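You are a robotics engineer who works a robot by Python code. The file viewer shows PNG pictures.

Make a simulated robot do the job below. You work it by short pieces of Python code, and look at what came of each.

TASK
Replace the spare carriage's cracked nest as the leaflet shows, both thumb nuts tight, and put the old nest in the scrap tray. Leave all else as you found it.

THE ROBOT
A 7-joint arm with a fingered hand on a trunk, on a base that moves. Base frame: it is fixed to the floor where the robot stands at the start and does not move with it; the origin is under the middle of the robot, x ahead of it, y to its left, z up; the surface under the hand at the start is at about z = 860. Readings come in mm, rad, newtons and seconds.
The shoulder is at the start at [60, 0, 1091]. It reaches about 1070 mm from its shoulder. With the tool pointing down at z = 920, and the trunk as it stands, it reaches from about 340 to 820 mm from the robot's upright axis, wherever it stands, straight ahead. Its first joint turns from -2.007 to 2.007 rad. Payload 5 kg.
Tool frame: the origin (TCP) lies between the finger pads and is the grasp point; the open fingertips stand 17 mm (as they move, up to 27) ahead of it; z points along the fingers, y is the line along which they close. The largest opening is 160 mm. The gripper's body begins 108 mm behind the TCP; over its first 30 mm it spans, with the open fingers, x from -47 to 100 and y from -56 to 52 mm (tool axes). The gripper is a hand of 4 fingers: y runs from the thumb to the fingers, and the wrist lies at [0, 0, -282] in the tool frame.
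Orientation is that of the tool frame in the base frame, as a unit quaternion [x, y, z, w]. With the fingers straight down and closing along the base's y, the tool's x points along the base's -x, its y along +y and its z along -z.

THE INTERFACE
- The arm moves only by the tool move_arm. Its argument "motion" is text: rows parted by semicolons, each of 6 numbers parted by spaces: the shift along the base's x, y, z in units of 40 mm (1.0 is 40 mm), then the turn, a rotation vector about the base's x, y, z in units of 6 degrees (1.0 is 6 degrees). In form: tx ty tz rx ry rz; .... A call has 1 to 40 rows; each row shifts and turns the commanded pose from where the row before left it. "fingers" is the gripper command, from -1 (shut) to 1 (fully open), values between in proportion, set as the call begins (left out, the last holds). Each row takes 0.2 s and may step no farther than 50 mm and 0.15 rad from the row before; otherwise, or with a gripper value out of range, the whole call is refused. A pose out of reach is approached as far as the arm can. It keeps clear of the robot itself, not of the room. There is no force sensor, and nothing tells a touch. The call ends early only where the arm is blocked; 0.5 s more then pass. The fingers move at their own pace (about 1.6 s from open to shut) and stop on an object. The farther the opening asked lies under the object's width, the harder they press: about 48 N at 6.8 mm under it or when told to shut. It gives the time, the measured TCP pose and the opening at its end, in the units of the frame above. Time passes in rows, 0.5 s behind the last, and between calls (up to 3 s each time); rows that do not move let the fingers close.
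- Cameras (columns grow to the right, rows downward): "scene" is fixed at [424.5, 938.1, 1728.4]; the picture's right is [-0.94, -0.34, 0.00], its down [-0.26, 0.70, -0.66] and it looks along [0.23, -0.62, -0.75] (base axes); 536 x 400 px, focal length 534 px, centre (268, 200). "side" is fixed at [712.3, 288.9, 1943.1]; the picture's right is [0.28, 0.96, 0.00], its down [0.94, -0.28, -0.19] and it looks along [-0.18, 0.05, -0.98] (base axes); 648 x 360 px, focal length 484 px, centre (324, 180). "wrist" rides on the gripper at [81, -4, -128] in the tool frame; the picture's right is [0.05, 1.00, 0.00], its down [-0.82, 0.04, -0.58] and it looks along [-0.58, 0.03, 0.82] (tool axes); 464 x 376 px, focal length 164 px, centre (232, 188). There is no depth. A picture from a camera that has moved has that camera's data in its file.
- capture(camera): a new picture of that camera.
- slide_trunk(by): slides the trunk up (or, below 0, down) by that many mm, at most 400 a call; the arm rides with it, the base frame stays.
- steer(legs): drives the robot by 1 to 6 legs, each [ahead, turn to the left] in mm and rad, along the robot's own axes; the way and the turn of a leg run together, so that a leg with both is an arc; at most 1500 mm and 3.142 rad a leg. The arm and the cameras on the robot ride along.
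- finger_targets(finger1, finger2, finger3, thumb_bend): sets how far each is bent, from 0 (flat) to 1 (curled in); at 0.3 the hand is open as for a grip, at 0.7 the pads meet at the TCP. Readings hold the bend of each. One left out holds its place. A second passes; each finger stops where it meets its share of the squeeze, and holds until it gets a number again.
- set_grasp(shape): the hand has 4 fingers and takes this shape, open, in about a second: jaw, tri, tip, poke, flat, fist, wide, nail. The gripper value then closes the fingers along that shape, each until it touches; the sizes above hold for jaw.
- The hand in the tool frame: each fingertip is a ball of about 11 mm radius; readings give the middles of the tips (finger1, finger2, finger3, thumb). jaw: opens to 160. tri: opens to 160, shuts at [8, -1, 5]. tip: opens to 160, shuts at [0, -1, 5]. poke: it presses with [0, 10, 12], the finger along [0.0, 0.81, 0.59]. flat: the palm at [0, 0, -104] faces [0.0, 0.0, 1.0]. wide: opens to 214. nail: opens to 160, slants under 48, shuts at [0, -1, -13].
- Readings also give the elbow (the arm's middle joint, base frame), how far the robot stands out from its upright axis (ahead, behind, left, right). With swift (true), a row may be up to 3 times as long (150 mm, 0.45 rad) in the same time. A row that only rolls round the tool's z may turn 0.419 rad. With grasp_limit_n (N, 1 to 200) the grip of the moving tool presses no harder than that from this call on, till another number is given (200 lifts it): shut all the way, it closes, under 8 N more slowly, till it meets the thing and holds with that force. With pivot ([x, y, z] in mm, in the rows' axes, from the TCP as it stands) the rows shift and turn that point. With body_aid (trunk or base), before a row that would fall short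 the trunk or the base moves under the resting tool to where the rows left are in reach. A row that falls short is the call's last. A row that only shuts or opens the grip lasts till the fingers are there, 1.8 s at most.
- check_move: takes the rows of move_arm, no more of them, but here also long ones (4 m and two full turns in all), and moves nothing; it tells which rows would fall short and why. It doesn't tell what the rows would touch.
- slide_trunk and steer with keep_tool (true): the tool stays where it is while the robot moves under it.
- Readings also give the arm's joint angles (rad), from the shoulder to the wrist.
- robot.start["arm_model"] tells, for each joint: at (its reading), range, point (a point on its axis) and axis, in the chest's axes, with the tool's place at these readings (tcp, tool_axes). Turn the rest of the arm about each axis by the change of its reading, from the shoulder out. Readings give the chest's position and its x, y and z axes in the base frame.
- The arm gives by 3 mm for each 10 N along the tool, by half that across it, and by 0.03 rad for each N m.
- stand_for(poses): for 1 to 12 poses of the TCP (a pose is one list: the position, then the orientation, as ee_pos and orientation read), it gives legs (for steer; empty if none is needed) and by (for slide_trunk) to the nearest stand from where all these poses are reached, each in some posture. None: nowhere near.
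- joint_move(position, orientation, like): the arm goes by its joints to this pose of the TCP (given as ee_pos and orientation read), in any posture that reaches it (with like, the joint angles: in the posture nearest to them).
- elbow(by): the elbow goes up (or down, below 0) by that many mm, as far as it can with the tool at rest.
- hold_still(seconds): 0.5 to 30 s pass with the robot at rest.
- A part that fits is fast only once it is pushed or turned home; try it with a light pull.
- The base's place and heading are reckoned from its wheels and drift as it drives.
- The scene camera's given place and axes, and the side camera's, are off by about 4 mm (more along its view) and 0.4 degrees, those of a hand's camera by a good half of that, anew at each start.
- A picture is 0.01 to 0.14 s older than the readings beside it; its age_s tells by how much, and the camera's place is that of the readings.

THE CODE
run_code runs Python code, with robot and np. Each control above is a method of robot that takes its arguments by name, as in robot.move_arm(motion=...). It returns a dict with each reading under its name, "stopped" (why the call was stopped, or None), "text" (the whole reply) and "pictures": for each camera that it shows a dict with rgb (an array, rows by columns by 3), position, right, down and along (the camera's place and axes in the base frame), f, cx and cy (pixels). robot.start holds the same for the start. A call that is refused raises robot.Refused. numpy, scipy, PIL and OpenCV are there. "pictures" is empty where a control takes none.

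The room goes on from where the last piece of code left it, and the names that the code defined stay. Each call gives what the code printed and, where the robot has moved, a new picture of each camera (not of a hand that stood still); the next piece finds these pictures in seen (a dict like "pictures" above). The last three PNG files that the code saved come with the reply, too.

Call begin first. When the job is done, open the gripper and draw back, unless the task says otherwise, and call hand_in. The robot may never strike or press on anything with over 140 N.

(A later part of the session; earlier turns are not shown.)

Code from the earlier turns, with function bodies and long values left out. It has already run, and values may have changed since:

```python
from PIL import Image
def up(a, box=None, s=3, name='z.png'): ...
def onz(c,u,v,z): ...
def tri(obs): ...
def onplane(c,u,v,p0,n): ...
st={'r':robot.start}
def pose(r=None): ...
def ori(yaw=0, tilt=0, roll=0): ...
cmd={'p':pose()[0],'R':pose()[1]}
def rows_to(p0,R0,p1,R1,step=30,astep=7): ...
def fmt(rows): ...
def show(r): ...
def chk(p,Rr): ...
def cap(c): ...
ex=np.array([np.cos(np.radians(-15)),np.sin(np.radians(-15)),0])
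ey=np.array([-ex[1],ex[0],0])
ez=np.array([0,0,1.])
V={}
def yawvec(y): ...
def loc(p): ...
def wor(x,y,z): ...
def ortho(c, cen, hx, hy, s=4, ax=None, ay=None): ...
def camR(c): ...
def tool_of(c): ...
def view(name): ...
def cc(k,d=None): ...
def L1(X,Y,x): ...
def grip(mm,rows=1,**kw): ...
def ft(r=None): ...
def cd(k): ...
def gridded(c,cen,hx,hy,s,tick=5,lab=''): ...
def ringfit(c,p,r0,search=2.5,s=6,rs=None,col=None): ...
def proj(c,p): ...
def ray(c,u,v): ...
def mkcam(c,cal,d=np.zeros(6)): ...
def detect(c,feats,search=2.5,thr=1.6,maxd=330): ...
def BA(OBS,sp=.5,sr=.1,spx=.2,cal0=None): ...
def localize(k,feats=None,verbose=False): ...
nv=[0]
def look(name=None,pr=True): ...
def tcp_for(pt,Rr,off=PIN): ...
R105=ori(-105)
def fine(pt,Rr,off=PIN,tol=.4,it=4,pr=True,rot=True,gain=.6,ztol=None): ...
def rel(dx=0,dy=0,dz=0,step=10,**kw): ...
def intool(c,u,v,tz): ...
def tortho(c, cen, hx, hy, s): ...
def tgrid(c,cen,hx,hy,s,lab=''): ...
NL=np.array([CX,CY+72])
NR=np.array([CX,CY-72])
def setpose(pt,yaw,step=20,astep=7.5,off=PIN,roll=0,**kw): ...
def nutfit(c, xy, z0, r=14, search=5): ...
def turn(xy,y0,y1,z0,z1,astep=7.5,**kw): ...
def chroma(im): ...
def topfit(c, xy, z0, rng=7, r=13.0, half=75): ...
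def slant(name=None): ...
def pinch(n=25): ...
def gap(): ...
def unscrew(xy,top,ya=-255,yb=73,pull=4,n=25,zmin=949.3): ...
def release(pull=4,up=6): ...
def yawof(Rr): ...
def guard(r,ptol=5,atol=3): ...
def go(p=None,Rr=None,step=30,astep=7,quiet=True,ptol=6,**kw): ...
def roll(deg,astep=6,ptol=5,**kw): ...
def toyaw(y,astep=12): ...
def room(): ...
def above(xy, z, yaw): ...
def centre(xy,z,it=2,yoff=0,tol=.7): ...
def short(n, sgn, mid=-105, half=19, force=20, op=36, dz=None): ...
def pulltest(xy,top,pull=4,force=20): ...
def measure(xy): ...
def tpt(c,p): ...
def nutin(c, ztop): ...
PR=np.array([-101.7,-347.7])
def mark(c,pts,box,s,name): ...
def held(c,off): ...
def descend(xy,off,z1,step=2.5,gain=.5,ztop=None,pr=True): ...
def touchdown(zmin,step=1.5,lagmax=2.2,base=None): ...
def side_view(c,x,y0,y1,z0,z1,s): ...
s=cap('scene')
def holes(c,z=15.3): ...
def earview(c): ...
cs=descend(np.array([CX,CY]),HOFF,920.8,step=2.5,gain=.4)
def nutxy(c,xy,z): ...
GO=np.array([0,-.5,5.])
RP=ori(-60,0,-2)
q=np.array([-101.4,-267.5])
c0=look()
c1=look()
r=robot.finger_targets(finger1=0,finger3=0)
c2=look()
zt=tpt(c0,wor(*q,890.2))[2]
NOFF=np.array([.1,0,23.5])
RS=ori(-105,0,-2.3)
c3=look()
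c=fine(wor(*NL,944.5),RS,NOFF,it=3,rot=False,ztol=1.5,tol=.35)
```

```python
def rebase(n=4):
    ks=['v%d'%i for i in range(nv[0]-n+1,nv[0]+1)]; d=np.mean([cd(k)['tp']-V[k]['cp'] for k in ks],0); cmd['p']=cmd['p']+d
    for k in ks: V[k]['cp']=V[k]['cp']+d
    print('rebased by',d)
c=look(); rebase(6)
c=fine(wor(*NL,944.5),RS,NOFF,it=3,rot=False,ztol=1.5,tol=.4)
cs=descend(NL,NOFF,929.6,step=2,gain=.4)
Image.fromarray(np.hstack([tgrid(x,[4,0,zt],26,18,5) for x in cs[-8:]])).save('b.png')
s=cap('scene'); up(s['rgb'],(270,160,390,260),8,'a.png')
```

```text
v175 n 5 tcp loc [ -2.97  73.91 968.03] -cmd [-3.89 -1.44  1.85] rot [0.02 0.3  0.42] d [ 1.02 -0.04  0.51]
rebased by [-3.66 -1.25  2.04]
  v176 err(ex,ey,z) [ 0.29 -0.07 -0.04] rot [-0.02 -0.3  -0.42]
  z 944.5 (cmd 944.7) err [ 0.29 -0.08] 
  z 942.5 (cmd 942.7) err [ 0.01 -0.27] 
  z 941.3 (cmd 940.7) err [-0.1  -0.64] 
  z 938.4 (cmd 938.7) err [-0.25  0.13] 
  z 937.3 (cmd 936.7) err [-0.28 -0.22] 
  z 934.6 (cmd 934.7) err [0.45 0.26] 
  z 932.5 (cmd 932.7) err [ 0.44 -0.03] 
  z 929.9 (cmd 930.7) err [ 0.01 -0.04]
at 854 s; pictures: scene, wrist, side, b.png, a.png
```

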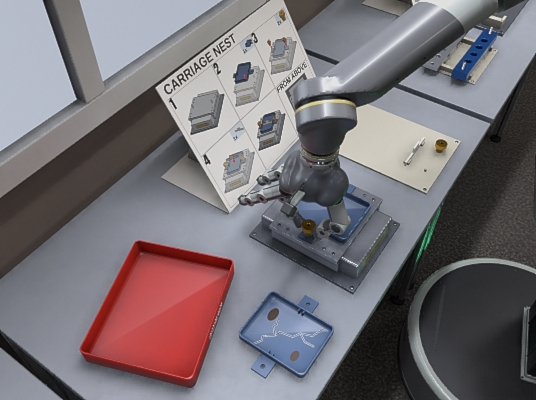

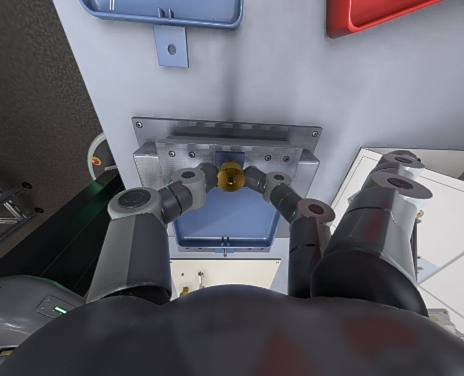

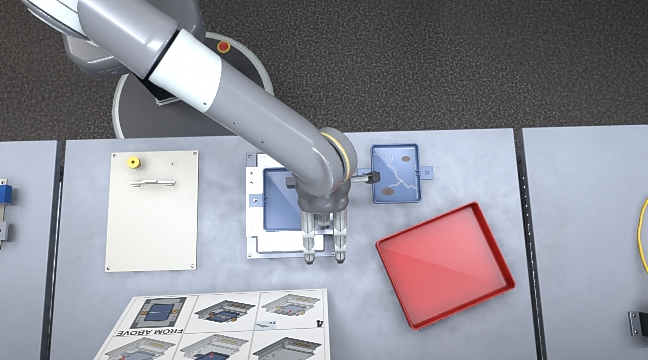

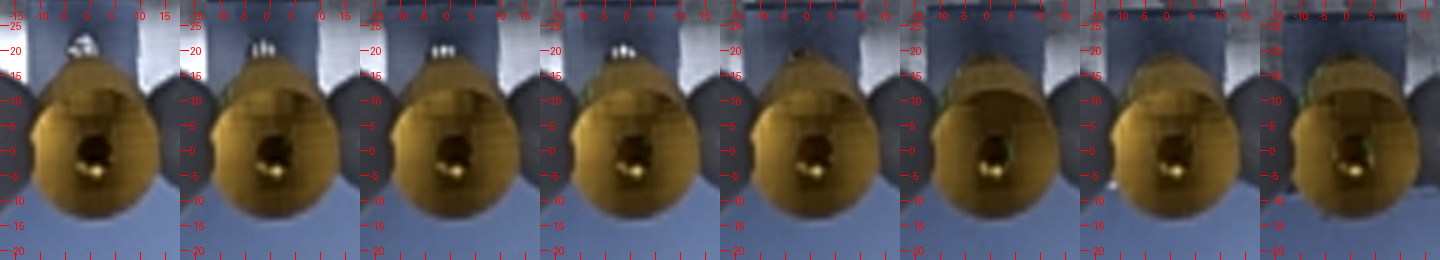

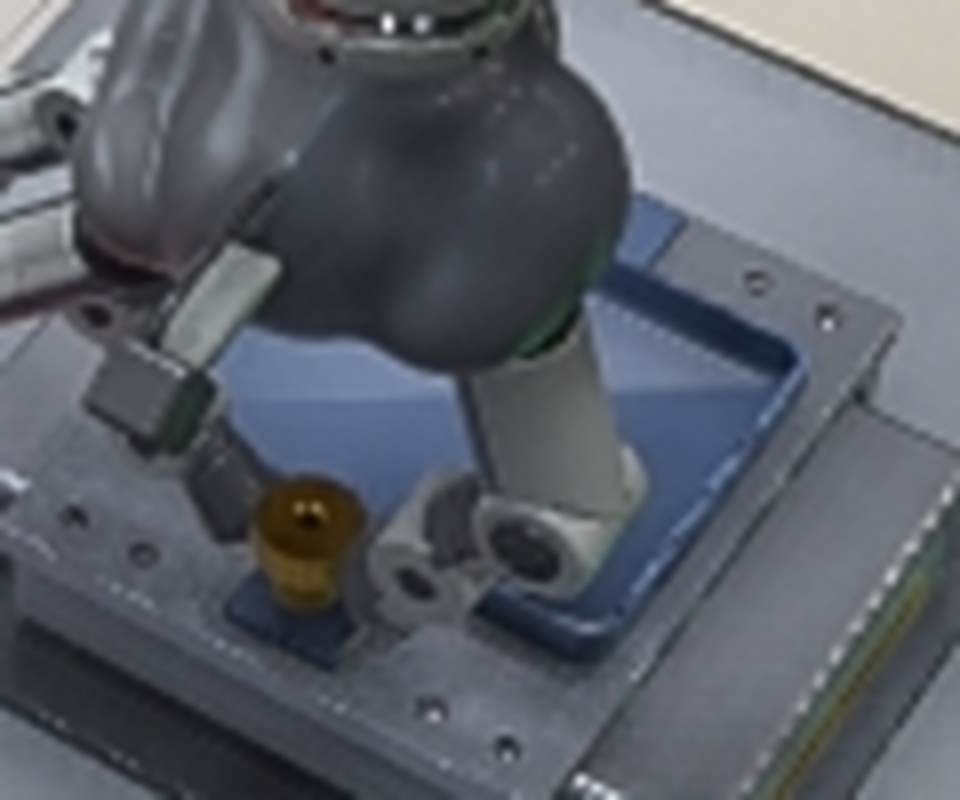

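```python
def screw(n,mid,half=16,force=20,op=33,press=0,dz=None):
    dz=-2*half/360 if dz is None else dz; log=[]
    for i in range(n):
        roll(mid+half-st['yaw'],astep=13,ptol=5)
        grip(0,grasp_limit_n=force); o=st['r']['opening']
        if press: rel(dz=-press)
        r=roll(-2*half,astep=7.6,ptol=5.5); ye=np.degrees((pose(r)[1]*cmd['R'].inv()).as_rotvec())[2]
        log.append((o,r['opening'],*(loc(pose(r)[0])-loc(cmd['p'])),ye))
        if press: rel(dz=press+dz)
        grip(op)
        if not press and i%3==2: rel(dz=3*dz)
    return np.array(log)
rel(dz=-1.2); grip(33); c=look(); print(nutfit(c,NL,955))
go(cmd['p']+ez*2.5,R105,astep=1.2); print(centre(NL,955.5,yoff=.5))
lg=screw(11,-106.5,press=1.5); print(lg)
c=measure(NL)
```

```text
v185 n 4 tcp loc [ -2.51  74.09 953.35] -cmd [0.14 0.25 0.33] rot [0.03 0.34 0.38] d [-0.51 -0.38  0.06]
(np.float64(954.0640457182834), array(0.67), np.float64(1.5091874789505704))
[-0.03 -0.02  0.52]
[[20.9  21.   -0.55 -0.65  0.14 -0.01]
 [21.8  22.2   0.6  -1.48  0.03  0.14]
 [21.4  21.1  -1.09 -0.17  0.32 -0.27]
 [20.9  20.4  -1.3  -0.54 -0.09  0.14]
 [21.2  21.    0.3  -0.73  1.   -0.01]
 [22.5  22.5   0.67  0.2   0.28 -0.01]
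 [18.7  19.4   0.22 -0.44  0.57  0.14]
 [20.5  21.    0.54 -0.87  0.46 -0.11]
 [21.4  21.   -1.15  0.43  0.45 -0.01]
 [20.2  20.2  -0.58 -0.55 -0.06 -0.01]
 [20.   20.3   0.25  0.6  -0.27  0.14]]
v188 n 5 tcp loc [  10.66   -0.01 1011.12] -cmd [ 0.64 -0.18 -0.88] rot [-0.12 -0.04 -0.22] d [-0.72 -0.17 -0.68]
tops L,R [953.8   -0.     0.14] [954.3   2.    0. ]
at 934 s; pictures: scene, wrist, side, a.png
```

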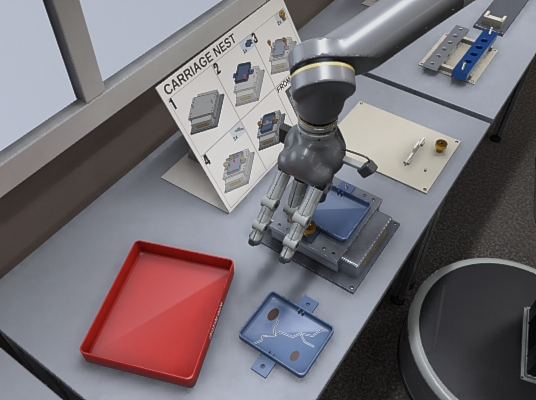

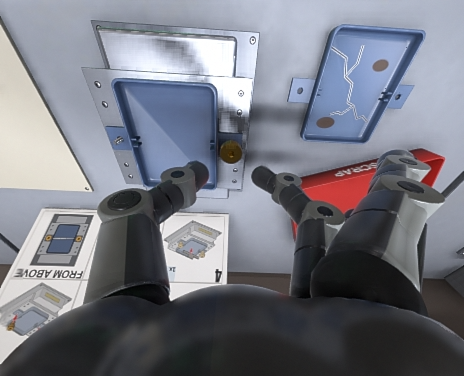

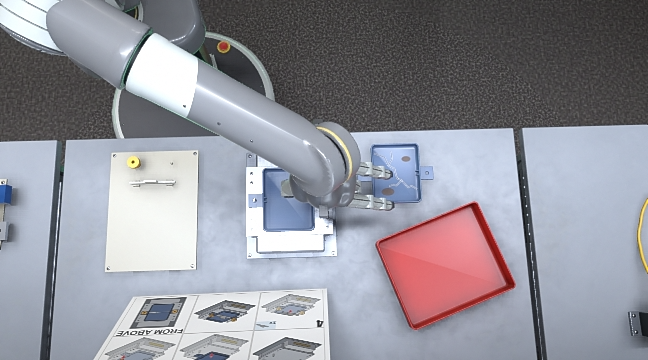

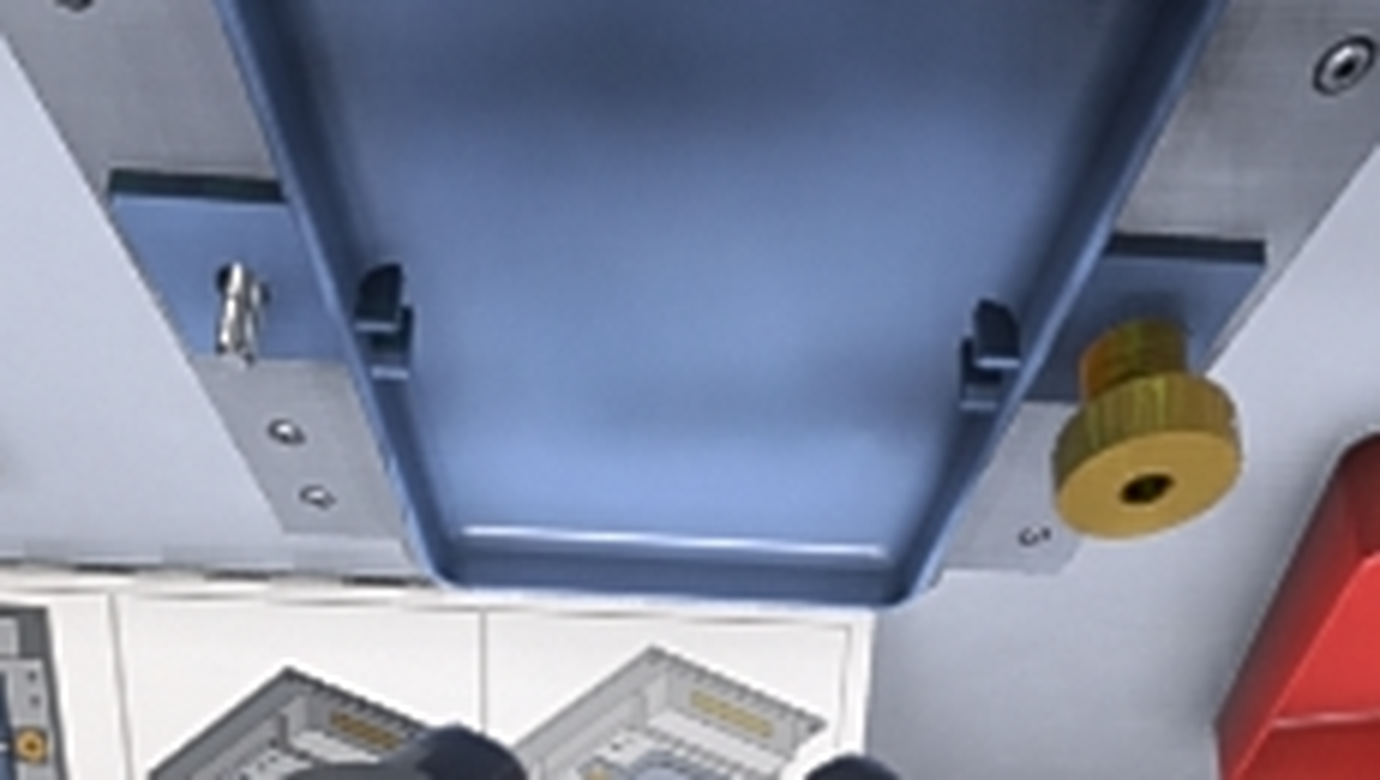

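```python
grip(34); above(NL,972,-105); print(centre(NL,972,yoff=.7)); rel(dz=954.6-cmd['p'][2],step=7); c=look()
lg=screw(15,-106.5); print(lg[:,-1],np.abs(lg).max(0))
```

```text
[ 0.43 -0.02 -0.97]
v191 n 4 tcp loc [ -0.57  74.55 953.65] -cmd [ 0.95  0.3  -0.95] rot [-0.27  0.39  0.33] d [-0.8  -0.28  0.15]
[-0.11  0.14 -0.01  0.14 -0.01  0.04 -0.01 -0.01  0.14 -0.01  0.24  0.14  0.55  0.04 -0.01] [23.   22.5   1.96  1.67  2.33  0.55]
at 1024 s; pictures: scene, wrist, side
```

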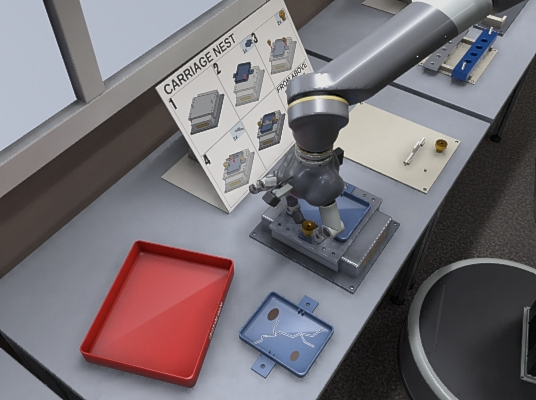

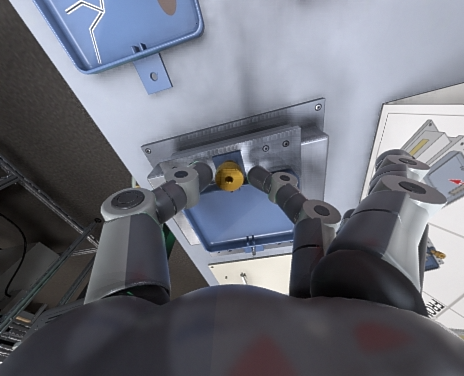

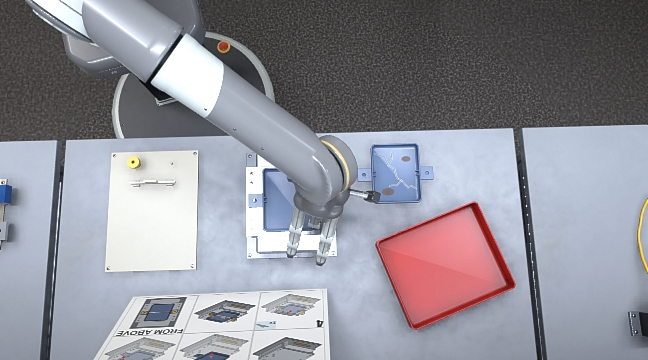

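```python
lg=screw(15,-106.5,half=15.5); print(lg[:,-1],np.abs(lg).max(0))
c=measure(NL)
```

```text
[ 0.31  0.15  0.31  0.41  0.15  0.15 -0.    0.15 -0.1   0.25  0.15 -0.1   0.31 -0.2  -0.1 ] [23.1  22.7   1.58  1.7   3.11  0.41]
v192 n 6 tcp loc [   8.77    0.52 1011.11] -cmd [-1.06  0.82 -0.89] rot [-0.04  0.09 -0.07] d [-0.67 -1.   -0.22]
tops L,R [951.3   -0.2    0.15] [954.5   1.4   0. ]
at 1117 s; pictures: scene, wrist, side, a.png
```

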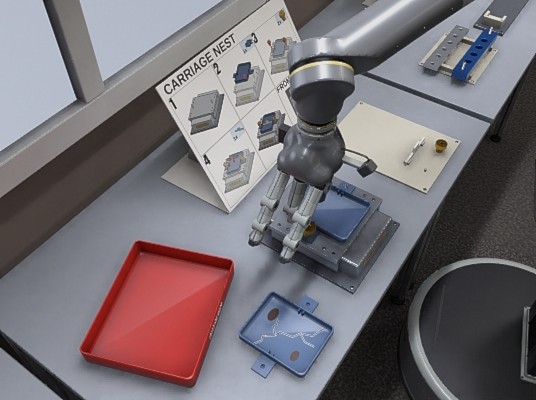

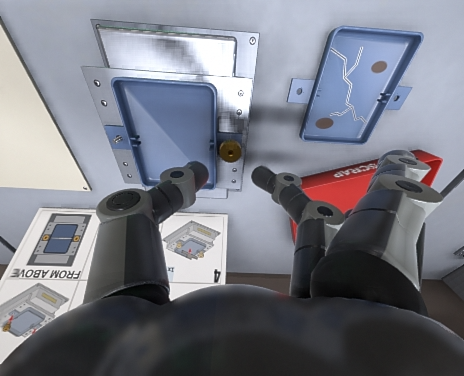

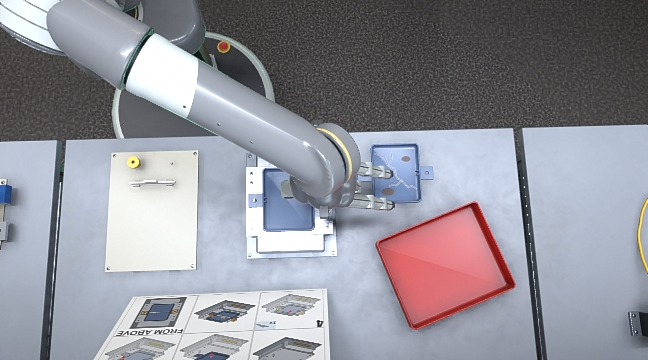

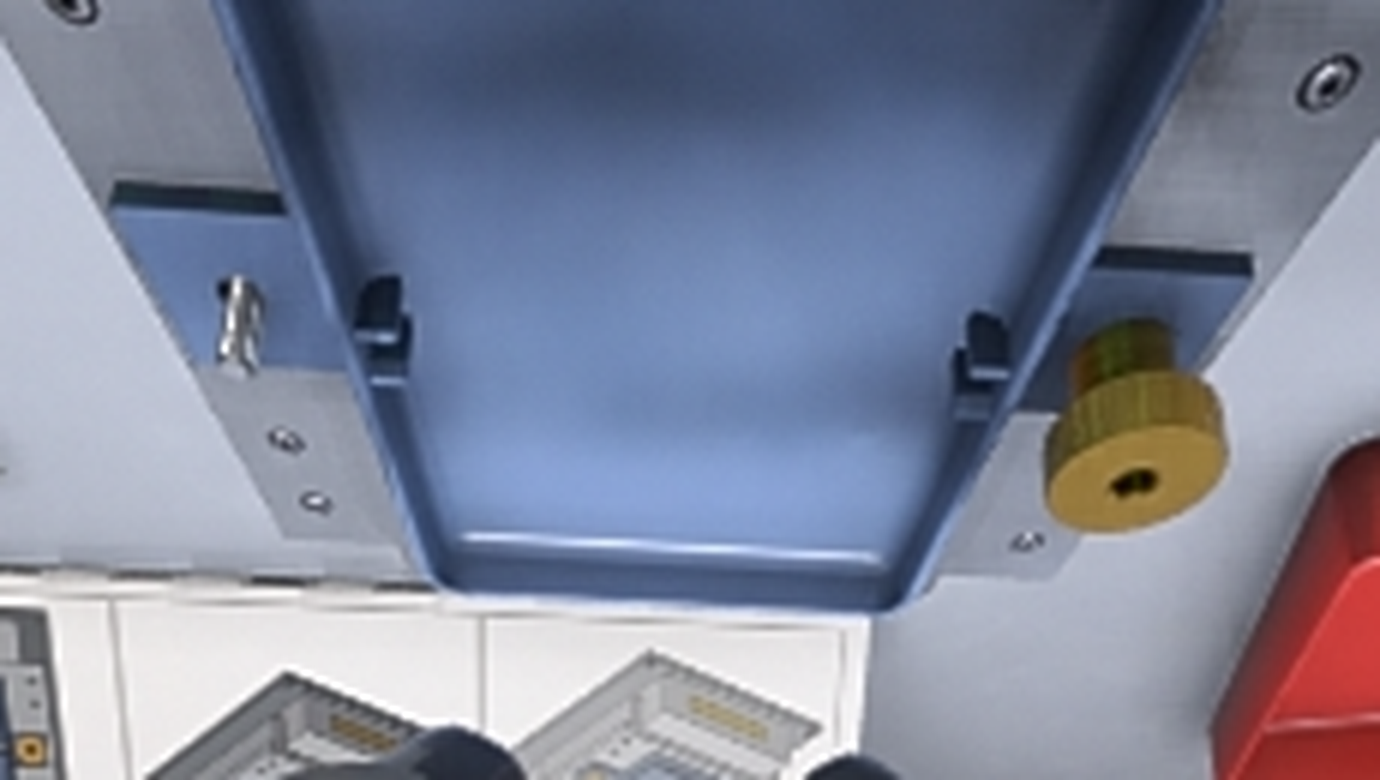

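```python
grip(36); toyaw(-150); RP=ori(-150,0,-2); q=np.array([-101.9,-347.1])
go(wor(*q,1000),RP,step=25); go(wor(*q,917),None,step=15); c=look(); print(nutxy(c,PR,890.2),nutfit(c,PR,890.2))
c=fine(wor(*q,903),RP,GO,it=3,rot=False,ztol=2); print(nutxy(c,PR,890.2),nutfit(c,PR,890.2))
mark(c,[(wor(*q,890.2),'red')],(180,110,290,210),9,'a.png')
```

```text
v193 n 2 tcp loc [-100.49 -347.37  915.05] -cmd [ 1.29 -0.62 -1.95] rot [0.06 0.31 0.42] d [ 0.47  0.15 -0.79]
(array([-101.83, -346.9 ]), np.float64(2.218764969071561)) (np.float64(888.7674820203015), array(-0.54), np.float64(3.4643511335750943))
  v194 err(ex,ey,z) [-1.15  0.04 -7.04] rot [-0.06 -0.31 -0.42]
  v195 err(ex,ey,z) [-0.3   0.44 -3.03] rot [-0.05 -0.34 -0.37]
  v196 err(ex,ey,z) [ 0.7   0.41 -1.83] rot [-0.01 -0.31 -0.34]
  v197 err(ex,ey,z) [-1.03  0.2  -0.18] rot [-0.13 -0.27 -0.36]
(array([-102.8 , -347.37]), np.float64(1.8544750562654169)) (np.float64(888.9375936785734), array(-0.71), np.float64(3.1648400361585556))
at 1128 s; pictures: scene, wrist, side, a.png
```

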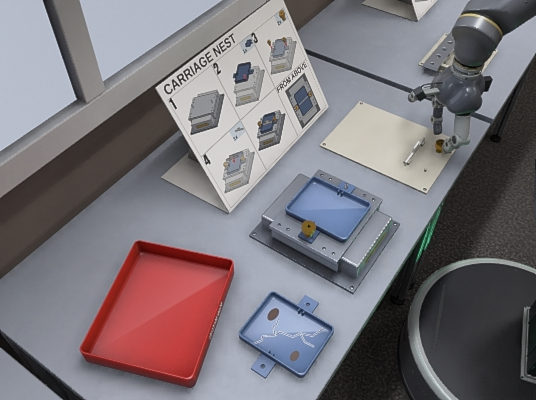

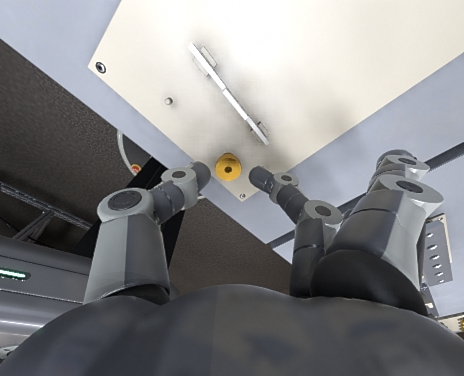

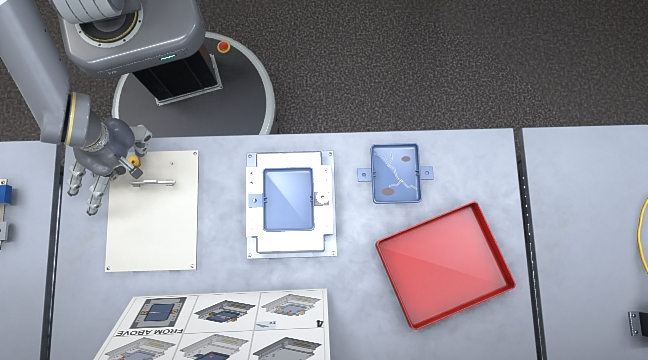

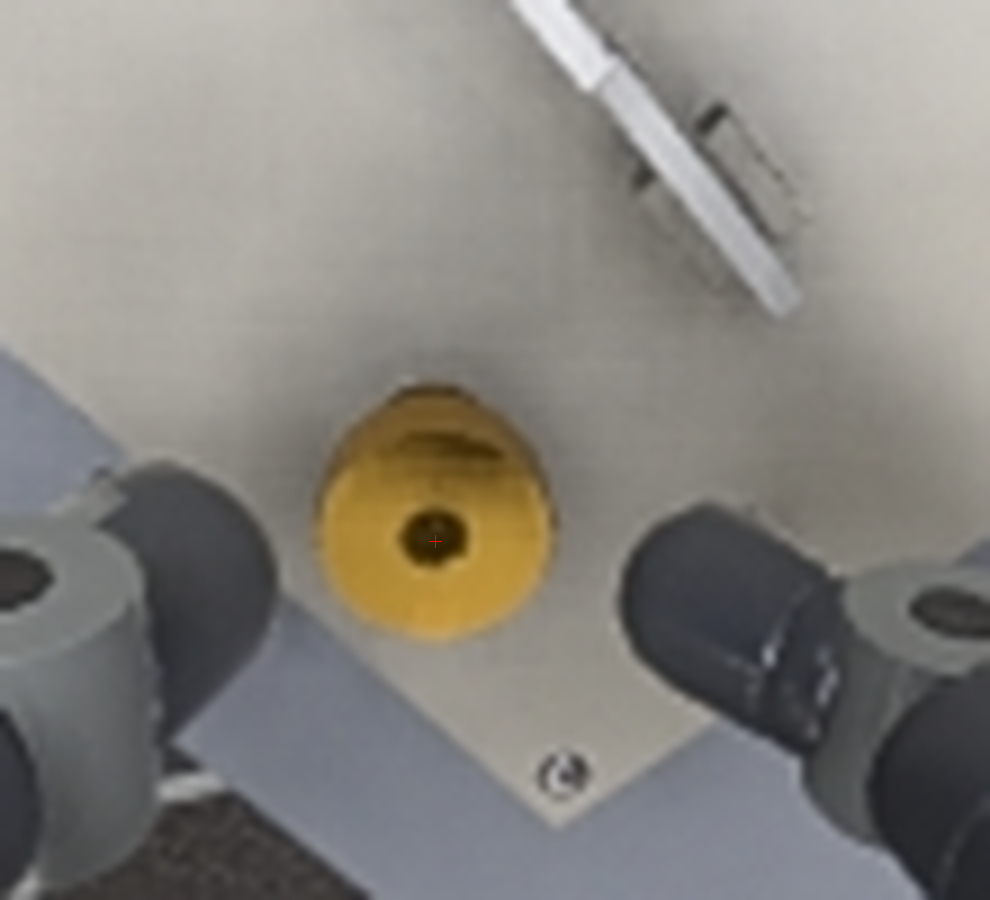

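```python
rel(dx=-.5,dz=-19,step=4); c=fine(wor(*q,884),RP,GO,it=2,rot=False,ztol=1.0,tol=.7)
o=pinch(20); c0=look(); ft()
rel(dz=10,step=2); c1=look(); rel(dz=30,step=5); r=robot.finger_targets(finger1=0,finger3=0); st['r']=r; c2=look(); ft()
print('top, bottom at grip',tpt(c0,wor(*q,890.2)),tpt(c0,wor(*q,865)))
Image.fromarray(np.hstack([tgrid(x,[4,0,zt],26,22,9) for x in (c0,c1,c2)])).save('b.png')
```

```text
v198 err(ex,ey,z) [-0.25  0.25 -0.82] rot [-0.1  -0.38 -0.34]
v199 n 2 tcp loc [-101.31 -347.53  890.01] -cmd [ 1.24 -1.33 -0.85] rot [0.1  0.31 0.36] d [ 0.84 -0.39 -0.91]
open 138.8 bend [0.0, 0.66, 0.02, 0.64] tips [[30.2, 126.3, -16.0], [0.5, 19.8, 4.9], [-29.5, 124.6, -14.5], [0.1, -23.5, 3.8]]
v200 n 2 tcp loc [-102.15 -348.09  899.57] -cmd [ 0.28 -1.65 -1.29] rot [0.1  0.3  0.31] d [ 1.09 -0.23 -1.2 ]
v201 n 1 tcp loc [-101.03 -347.89  929.64] -cmd [ 1.42 -1.75 -1.22] rot [0.1  0.27 0.34] d [-0.37 -1.73 -0.28]
open 138.8 bend [0.0, 0.66, 0.01, 0.64] tips [[30.2, 126.3, -16.0], [0.5, 19.8, 4.9], [-29.9, 125.4, -16.1], [0.1, -23.5, 3.8]]
top, bottom at grip [-0.11 -0.71 -0.21] [-0.01 -1.48 24.98]
at 1136 s; pictures: scene, wrist, side, b.png
```

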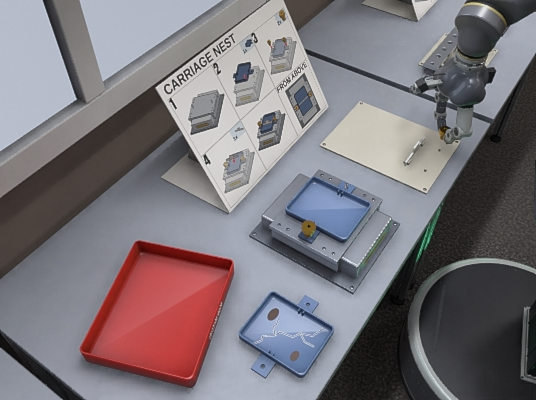

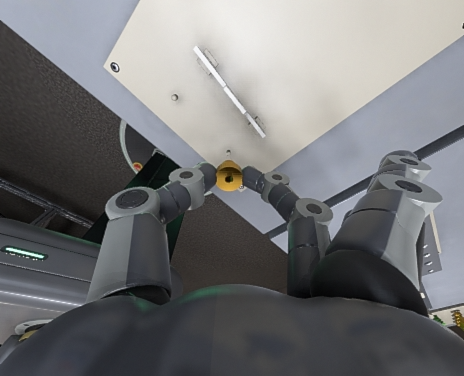

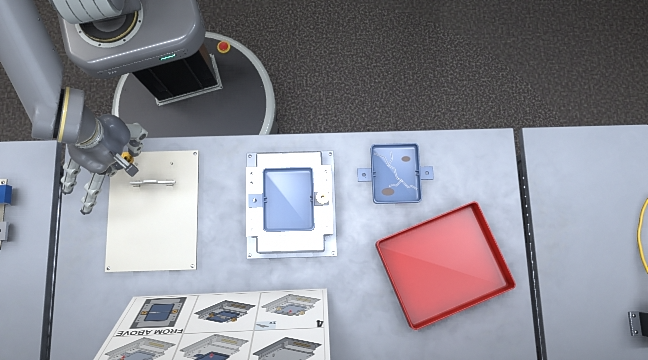

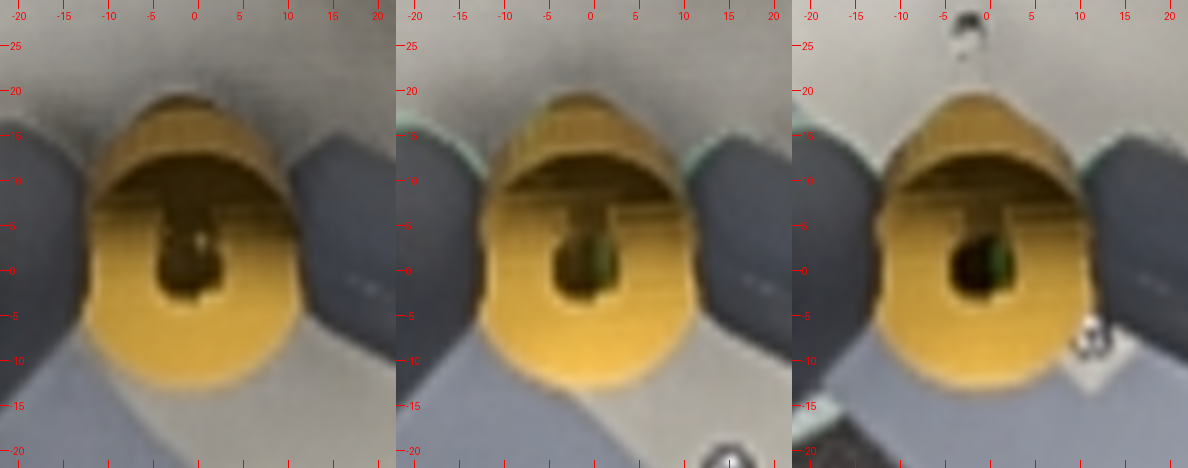

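```python
NOFF=np.array([0,-1.5,24.7]); RS=ori(-105,0,-1.7)
rel(dz=1003-cmd['p'][2],step=8); go(None,RS,astep=4)
go(tcp_for(wor(*NR,978),RS,NOFF),None,step=10); c3=look()
rel(dz=-20,step=6); c=fine(wor(*NR,958),RS,NOFF,it=3,rot=False,ztol=2); rebase(3)
mark(c,[(wor(*NR,940.2),'red'),(wor(*NR,925.5),'blue'),(held(c,NOFF),'lime')],(180,120,290,210),10,'a.png')
Image.fromarray(np.hstack([tgrid(x,[4,0,zt],26,22,9) for x in (c2,c3,c)])).save('b.png')
```

```text
v202 n 4 tcp loc [   0.86  -71.38 1001.18] -cmd [ 1.54 -1.76 -1.55] rot [-0.05  0.22 -0.07] d [ 0.11 -0.54  0.29]
  v203 err(ex,ey,z) [-2.72  0.82  0.89] rot [ 0.01 -0.09 -0.06]
  v204 err(ex,ey,z) [-0.51  0.38  0.4 ] rot [ 0.03 -0.03 -0.03]
  v205 err(ex,ey,z) [-0.52  0.32  0.46] rot [ 0.03 -0.05 -0.03]
  v206 err(ex,ey,z) [ 0.83 -0.02 -0.1 ] rot [ 0.07 -0.11 -0.02]
rebased by [ 1.73 -1.4  -1.04]
at 1149 s; pictures: scene, wrist, side, a.png, b.png
```

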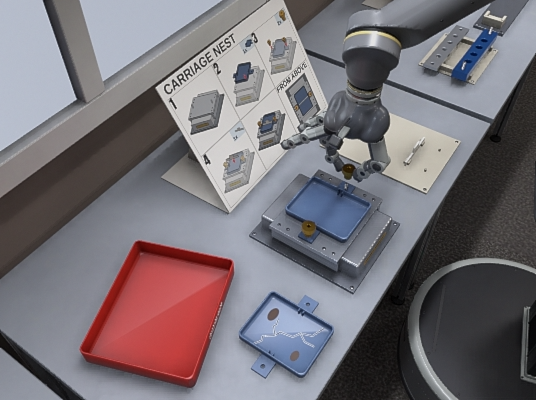

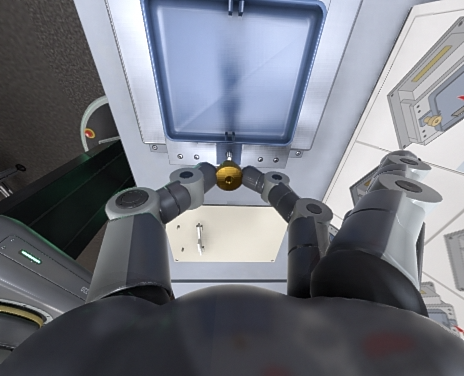

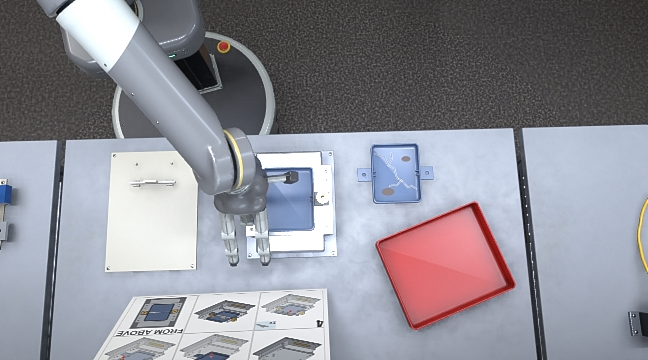

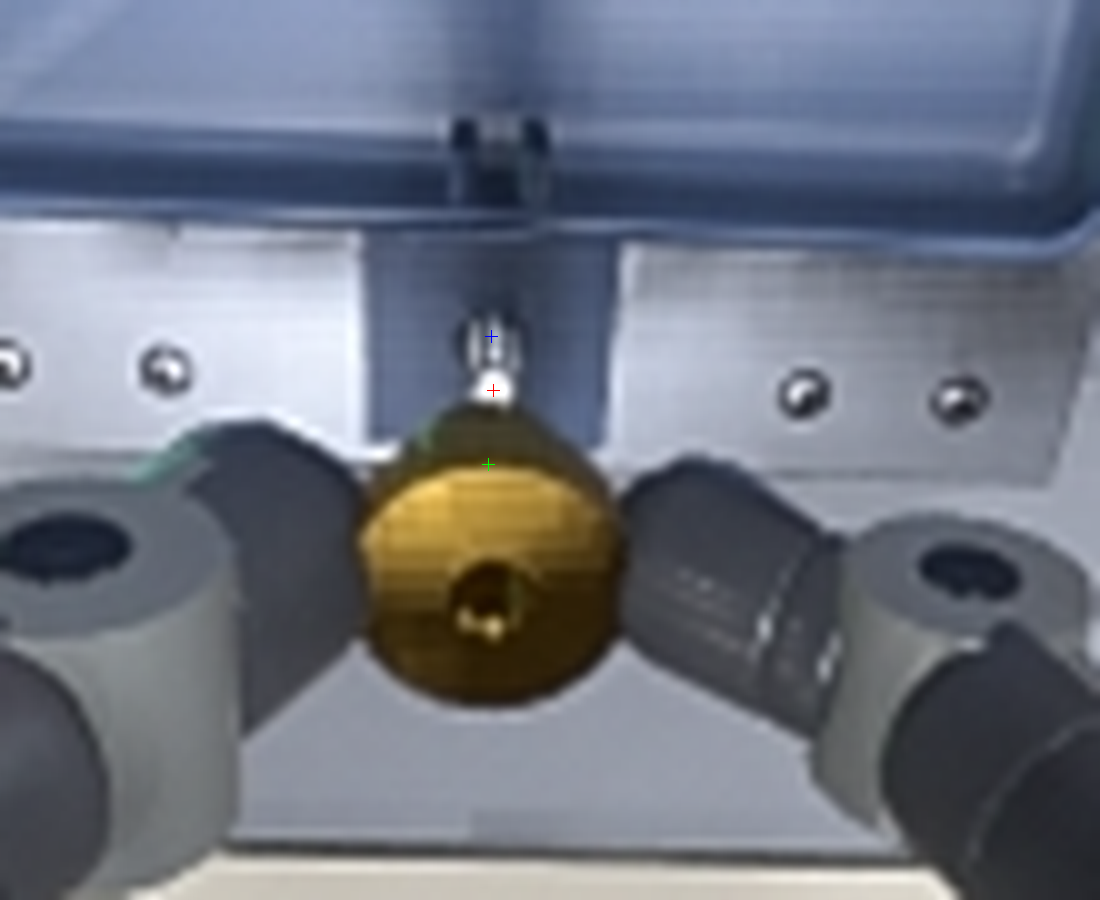

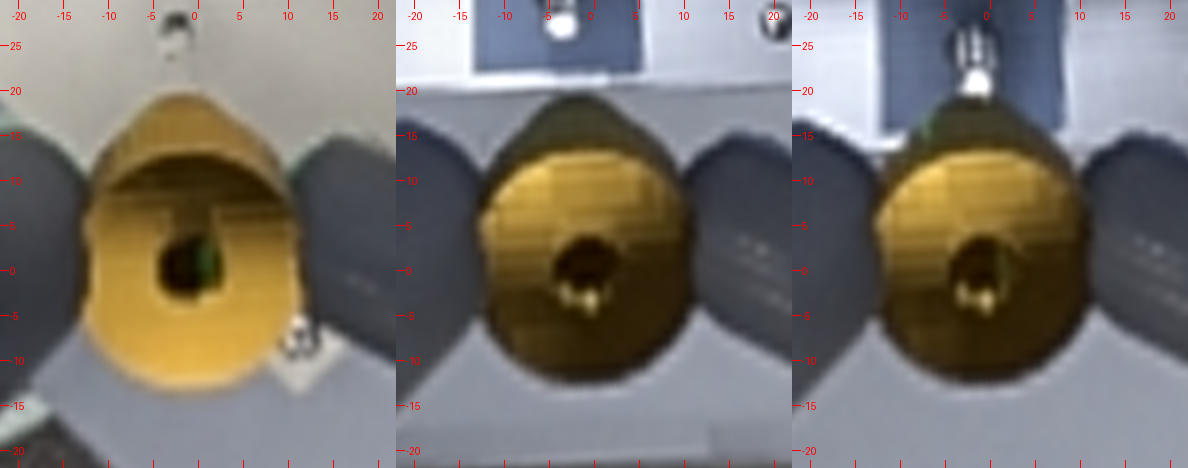

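```python
NOFF=np.array([0,-1.6,25.3])
rel(dz=-13,step=4); c=fine(wor(*NR,944.5),RS,NOFF,it=3,rot=False,ztol=1.5,tol=.4)
cs=descend(NR,NOFF,929.6,step=2,gain=.3)
Image.fromarray(np.hstack([tgrid(x,[4,0,zt],26,18,5) for x in cs[-8:]])).save('b.png')
s=cap('scene'); up(s['rgb'],(290,120,410,220),8,'a.png')
```

```text
v207 err(ex,ey,z) [ 0.16  1.3  -0.69] rot [-0.01 -0.08  0.02]
  v208 err(ex,ey,z) [ 0.46 -0.26  0.27] rot [-0.02 -0.05 -0.08]
  v209 err(ex,ey,z) [ 0.43 -0.25  0.15] rot [-0.03 -0.05 -0.09]
  v210 err(ex,ey,z) [-0.13  0.41  0.43] rot [-0.03 -0.11 -0.04]
  z 944.1 (cmd 944.3) err [-0.12  0.4 ] 
  z 942.6 (cmd 942.3) err [-1.2  -0.28] 
  z 939.9 (cmd 940.3) err [-0.17  0.32] 
  z 937.6 (cmd 938.3) err [-0.53 -0.01] 
  z 935.8 (cmd 936.3) err [0.09 0.3 ] 
  z 934.0 (cmd 934.3) err [-0.2  -0.28] 
  z 932.4 (cmd 932.3) err [-0.36 -0.14] 
  z 931.2 (cmd 930.3) err [ 0.01 -0.63] 
  z 928.8 (cmd 928.7) err [-0.09  0.06]
at 1157 s; pictures: scene, wrist, side, b.png, a.png
```

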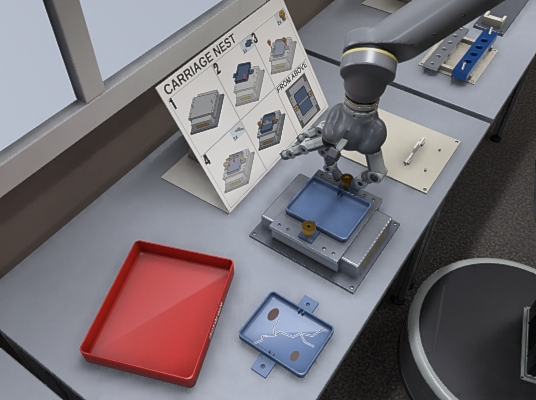

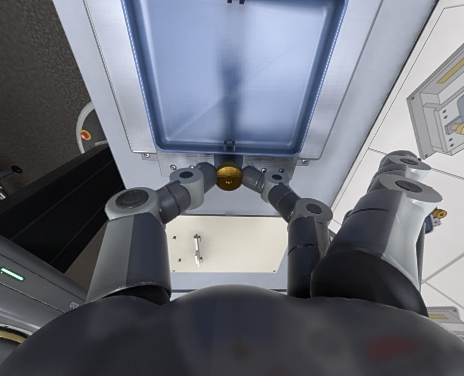

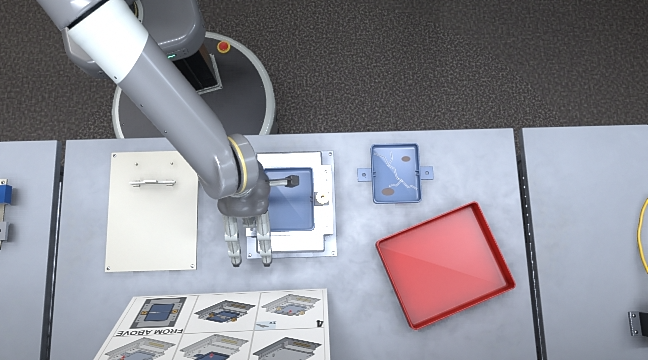

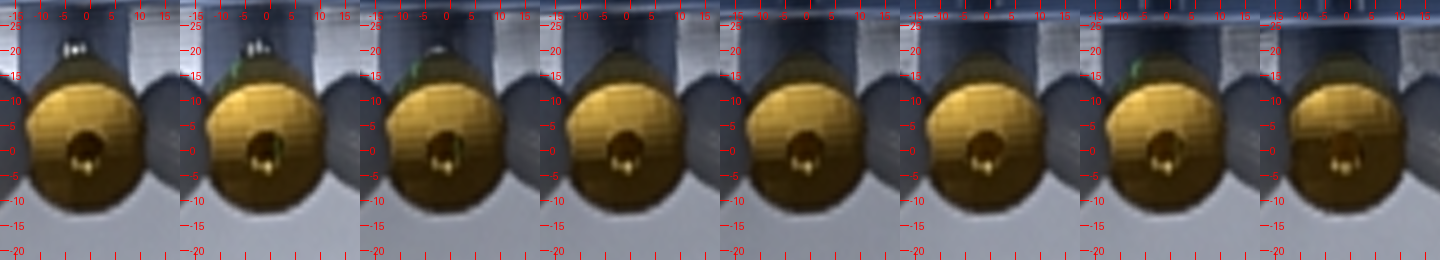

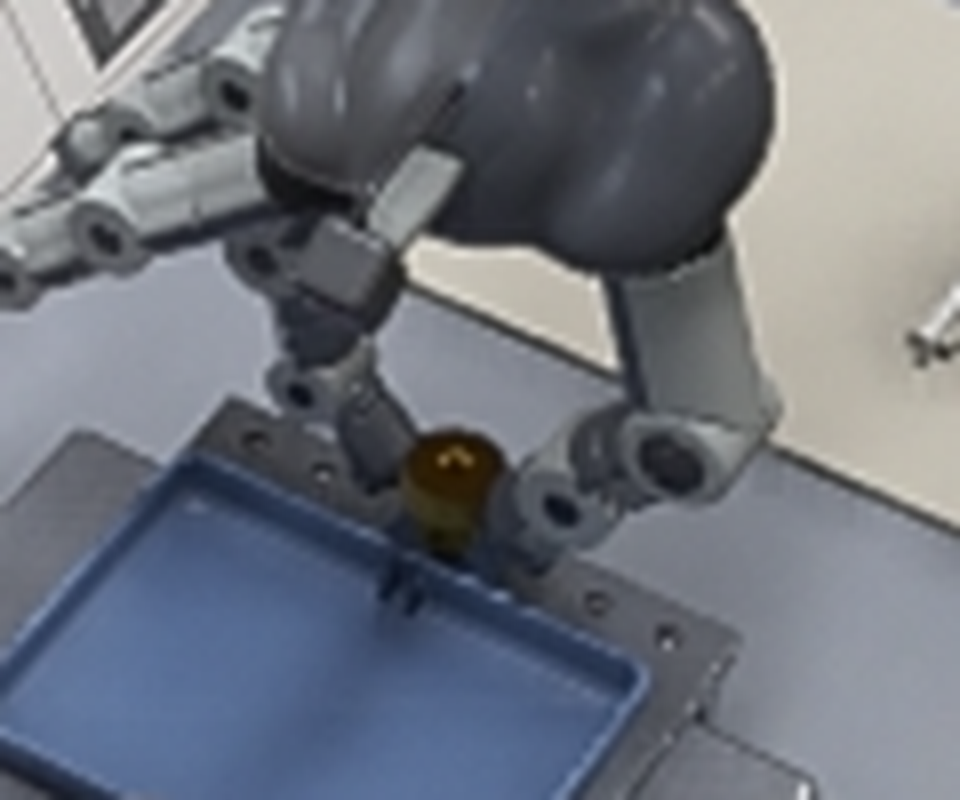

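```python
grip(33); go(cmd['p']+ez*1.5,R105,astep=1.2); print(centre(NR,955.5,yoff=.7,it=1))
lg=screw(11,-103.5,press=1.5); print(lg[:,-1],np.abs(lg).max(0))
c=measure(NR)
```

```text
[-0.14  0.97 -0.25]
[ 0.27  0.17  0.01 -0.09  0.01  0.27  0.17  0.17  0.43  0.07  0.01] [22.7  22.7   1.59  1.75  1.19  0.43]
v221 n 4 tcp loc [  11.45   -0.74 1011.35] -cmd [ 1.21 -1.09 -0.65] rot [-0.3  -0.12 -0.09] d [-0.81 -1.27  0.4 ]
tops L,R [951.5   -0.2    0.15] [953.5   -0.     0.16]
at 1239 s; pictures: scene, wrist, side, a.png
```

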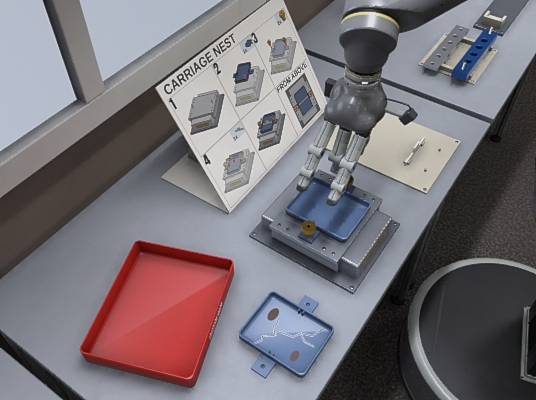

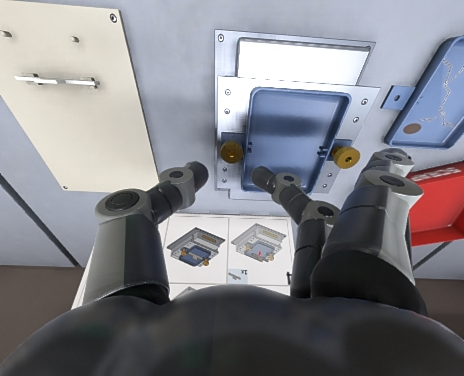

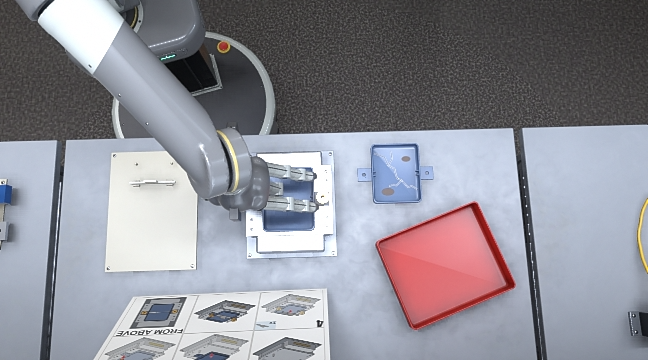

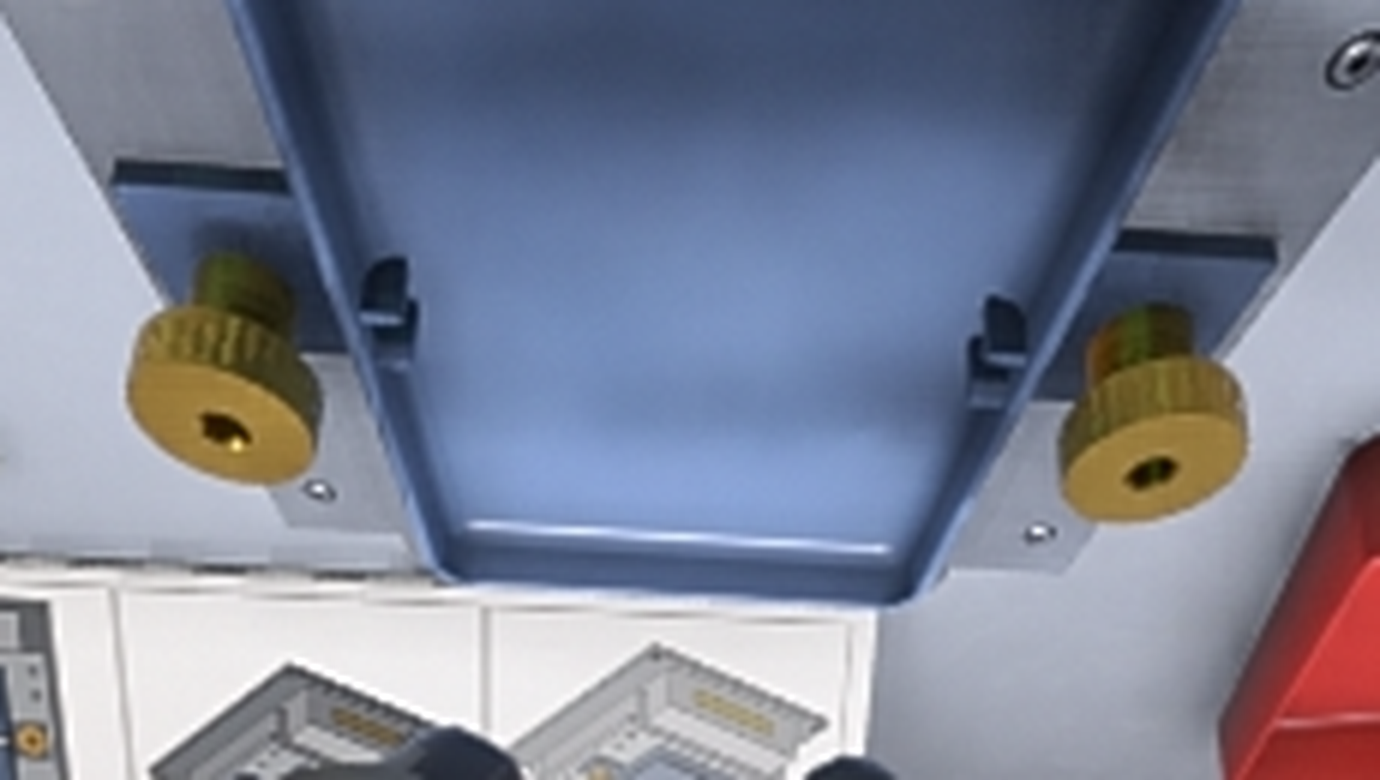

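```python
grip(34); above(NR,972,-105); print(centre(NR,972,yoff=.7)); rel(dz=954.6-cmd['p'][2],step=7); c=look()
lg=screw(15,-103.5,half=15.5); print(lg[:,-1],np.abs(lg).max(0))
```

```text
[ 0.08  0.49 -0.25]
v224 n 1 tcp loc [ -0.96 -70.17 955.33] -cmd [ 0.41 -1.18  0.73] rot [-0.11  0.3   0.33] d [ 1.67 -0.24 -0.31]
[ 0.34  0.08  0.34 -0.07  0.18  0.34 -0.23  0.18  0.08  0.08  0.18  0.18  0.08 -0.07 -0.17] [23.1  22.8   2.    2.22  1.88  0.34]
at 1328 s; pictures: scene, wrist, side
```

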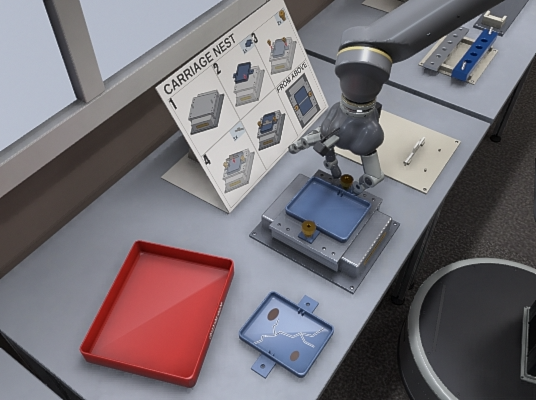

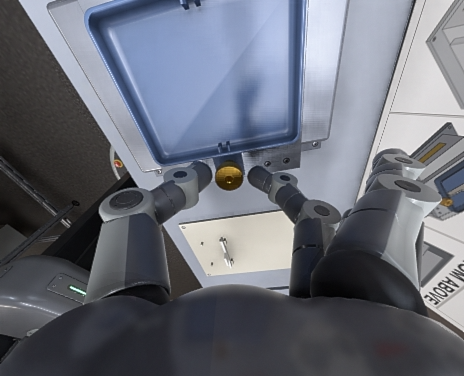

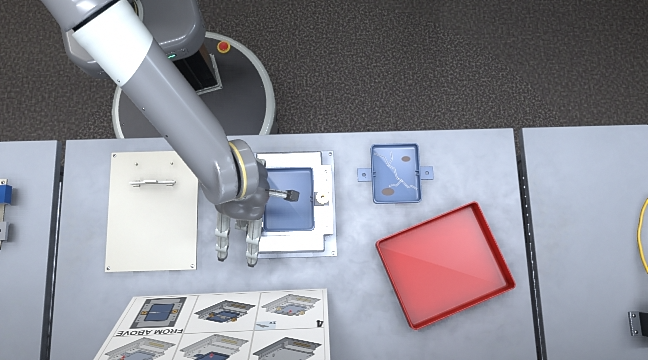

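```python
lg=screw(16,-103.5,half=15); print(lg[:,-1],np.abs(lg).max(0)); c=look()
```

```text
[-0.16 -0.06 -0.06  0.25  0.25  0.25 -0.01 -0.06  0.51 -0.06 -0.01 -0.06 -0.06  0.09  0.09  0.09] [22.8  22.8   1.31  2.68  2.56  0.51]
v225 n 1 tcp loc [ -1.04 -69.82 951.47] -cmd [ 0.42 -0.82 -0.59] rot [-0.25  0.02  0.25] d [ 0.69 -0.28  0.24]
at 1419 s; pictures: scene, wrist, side
```

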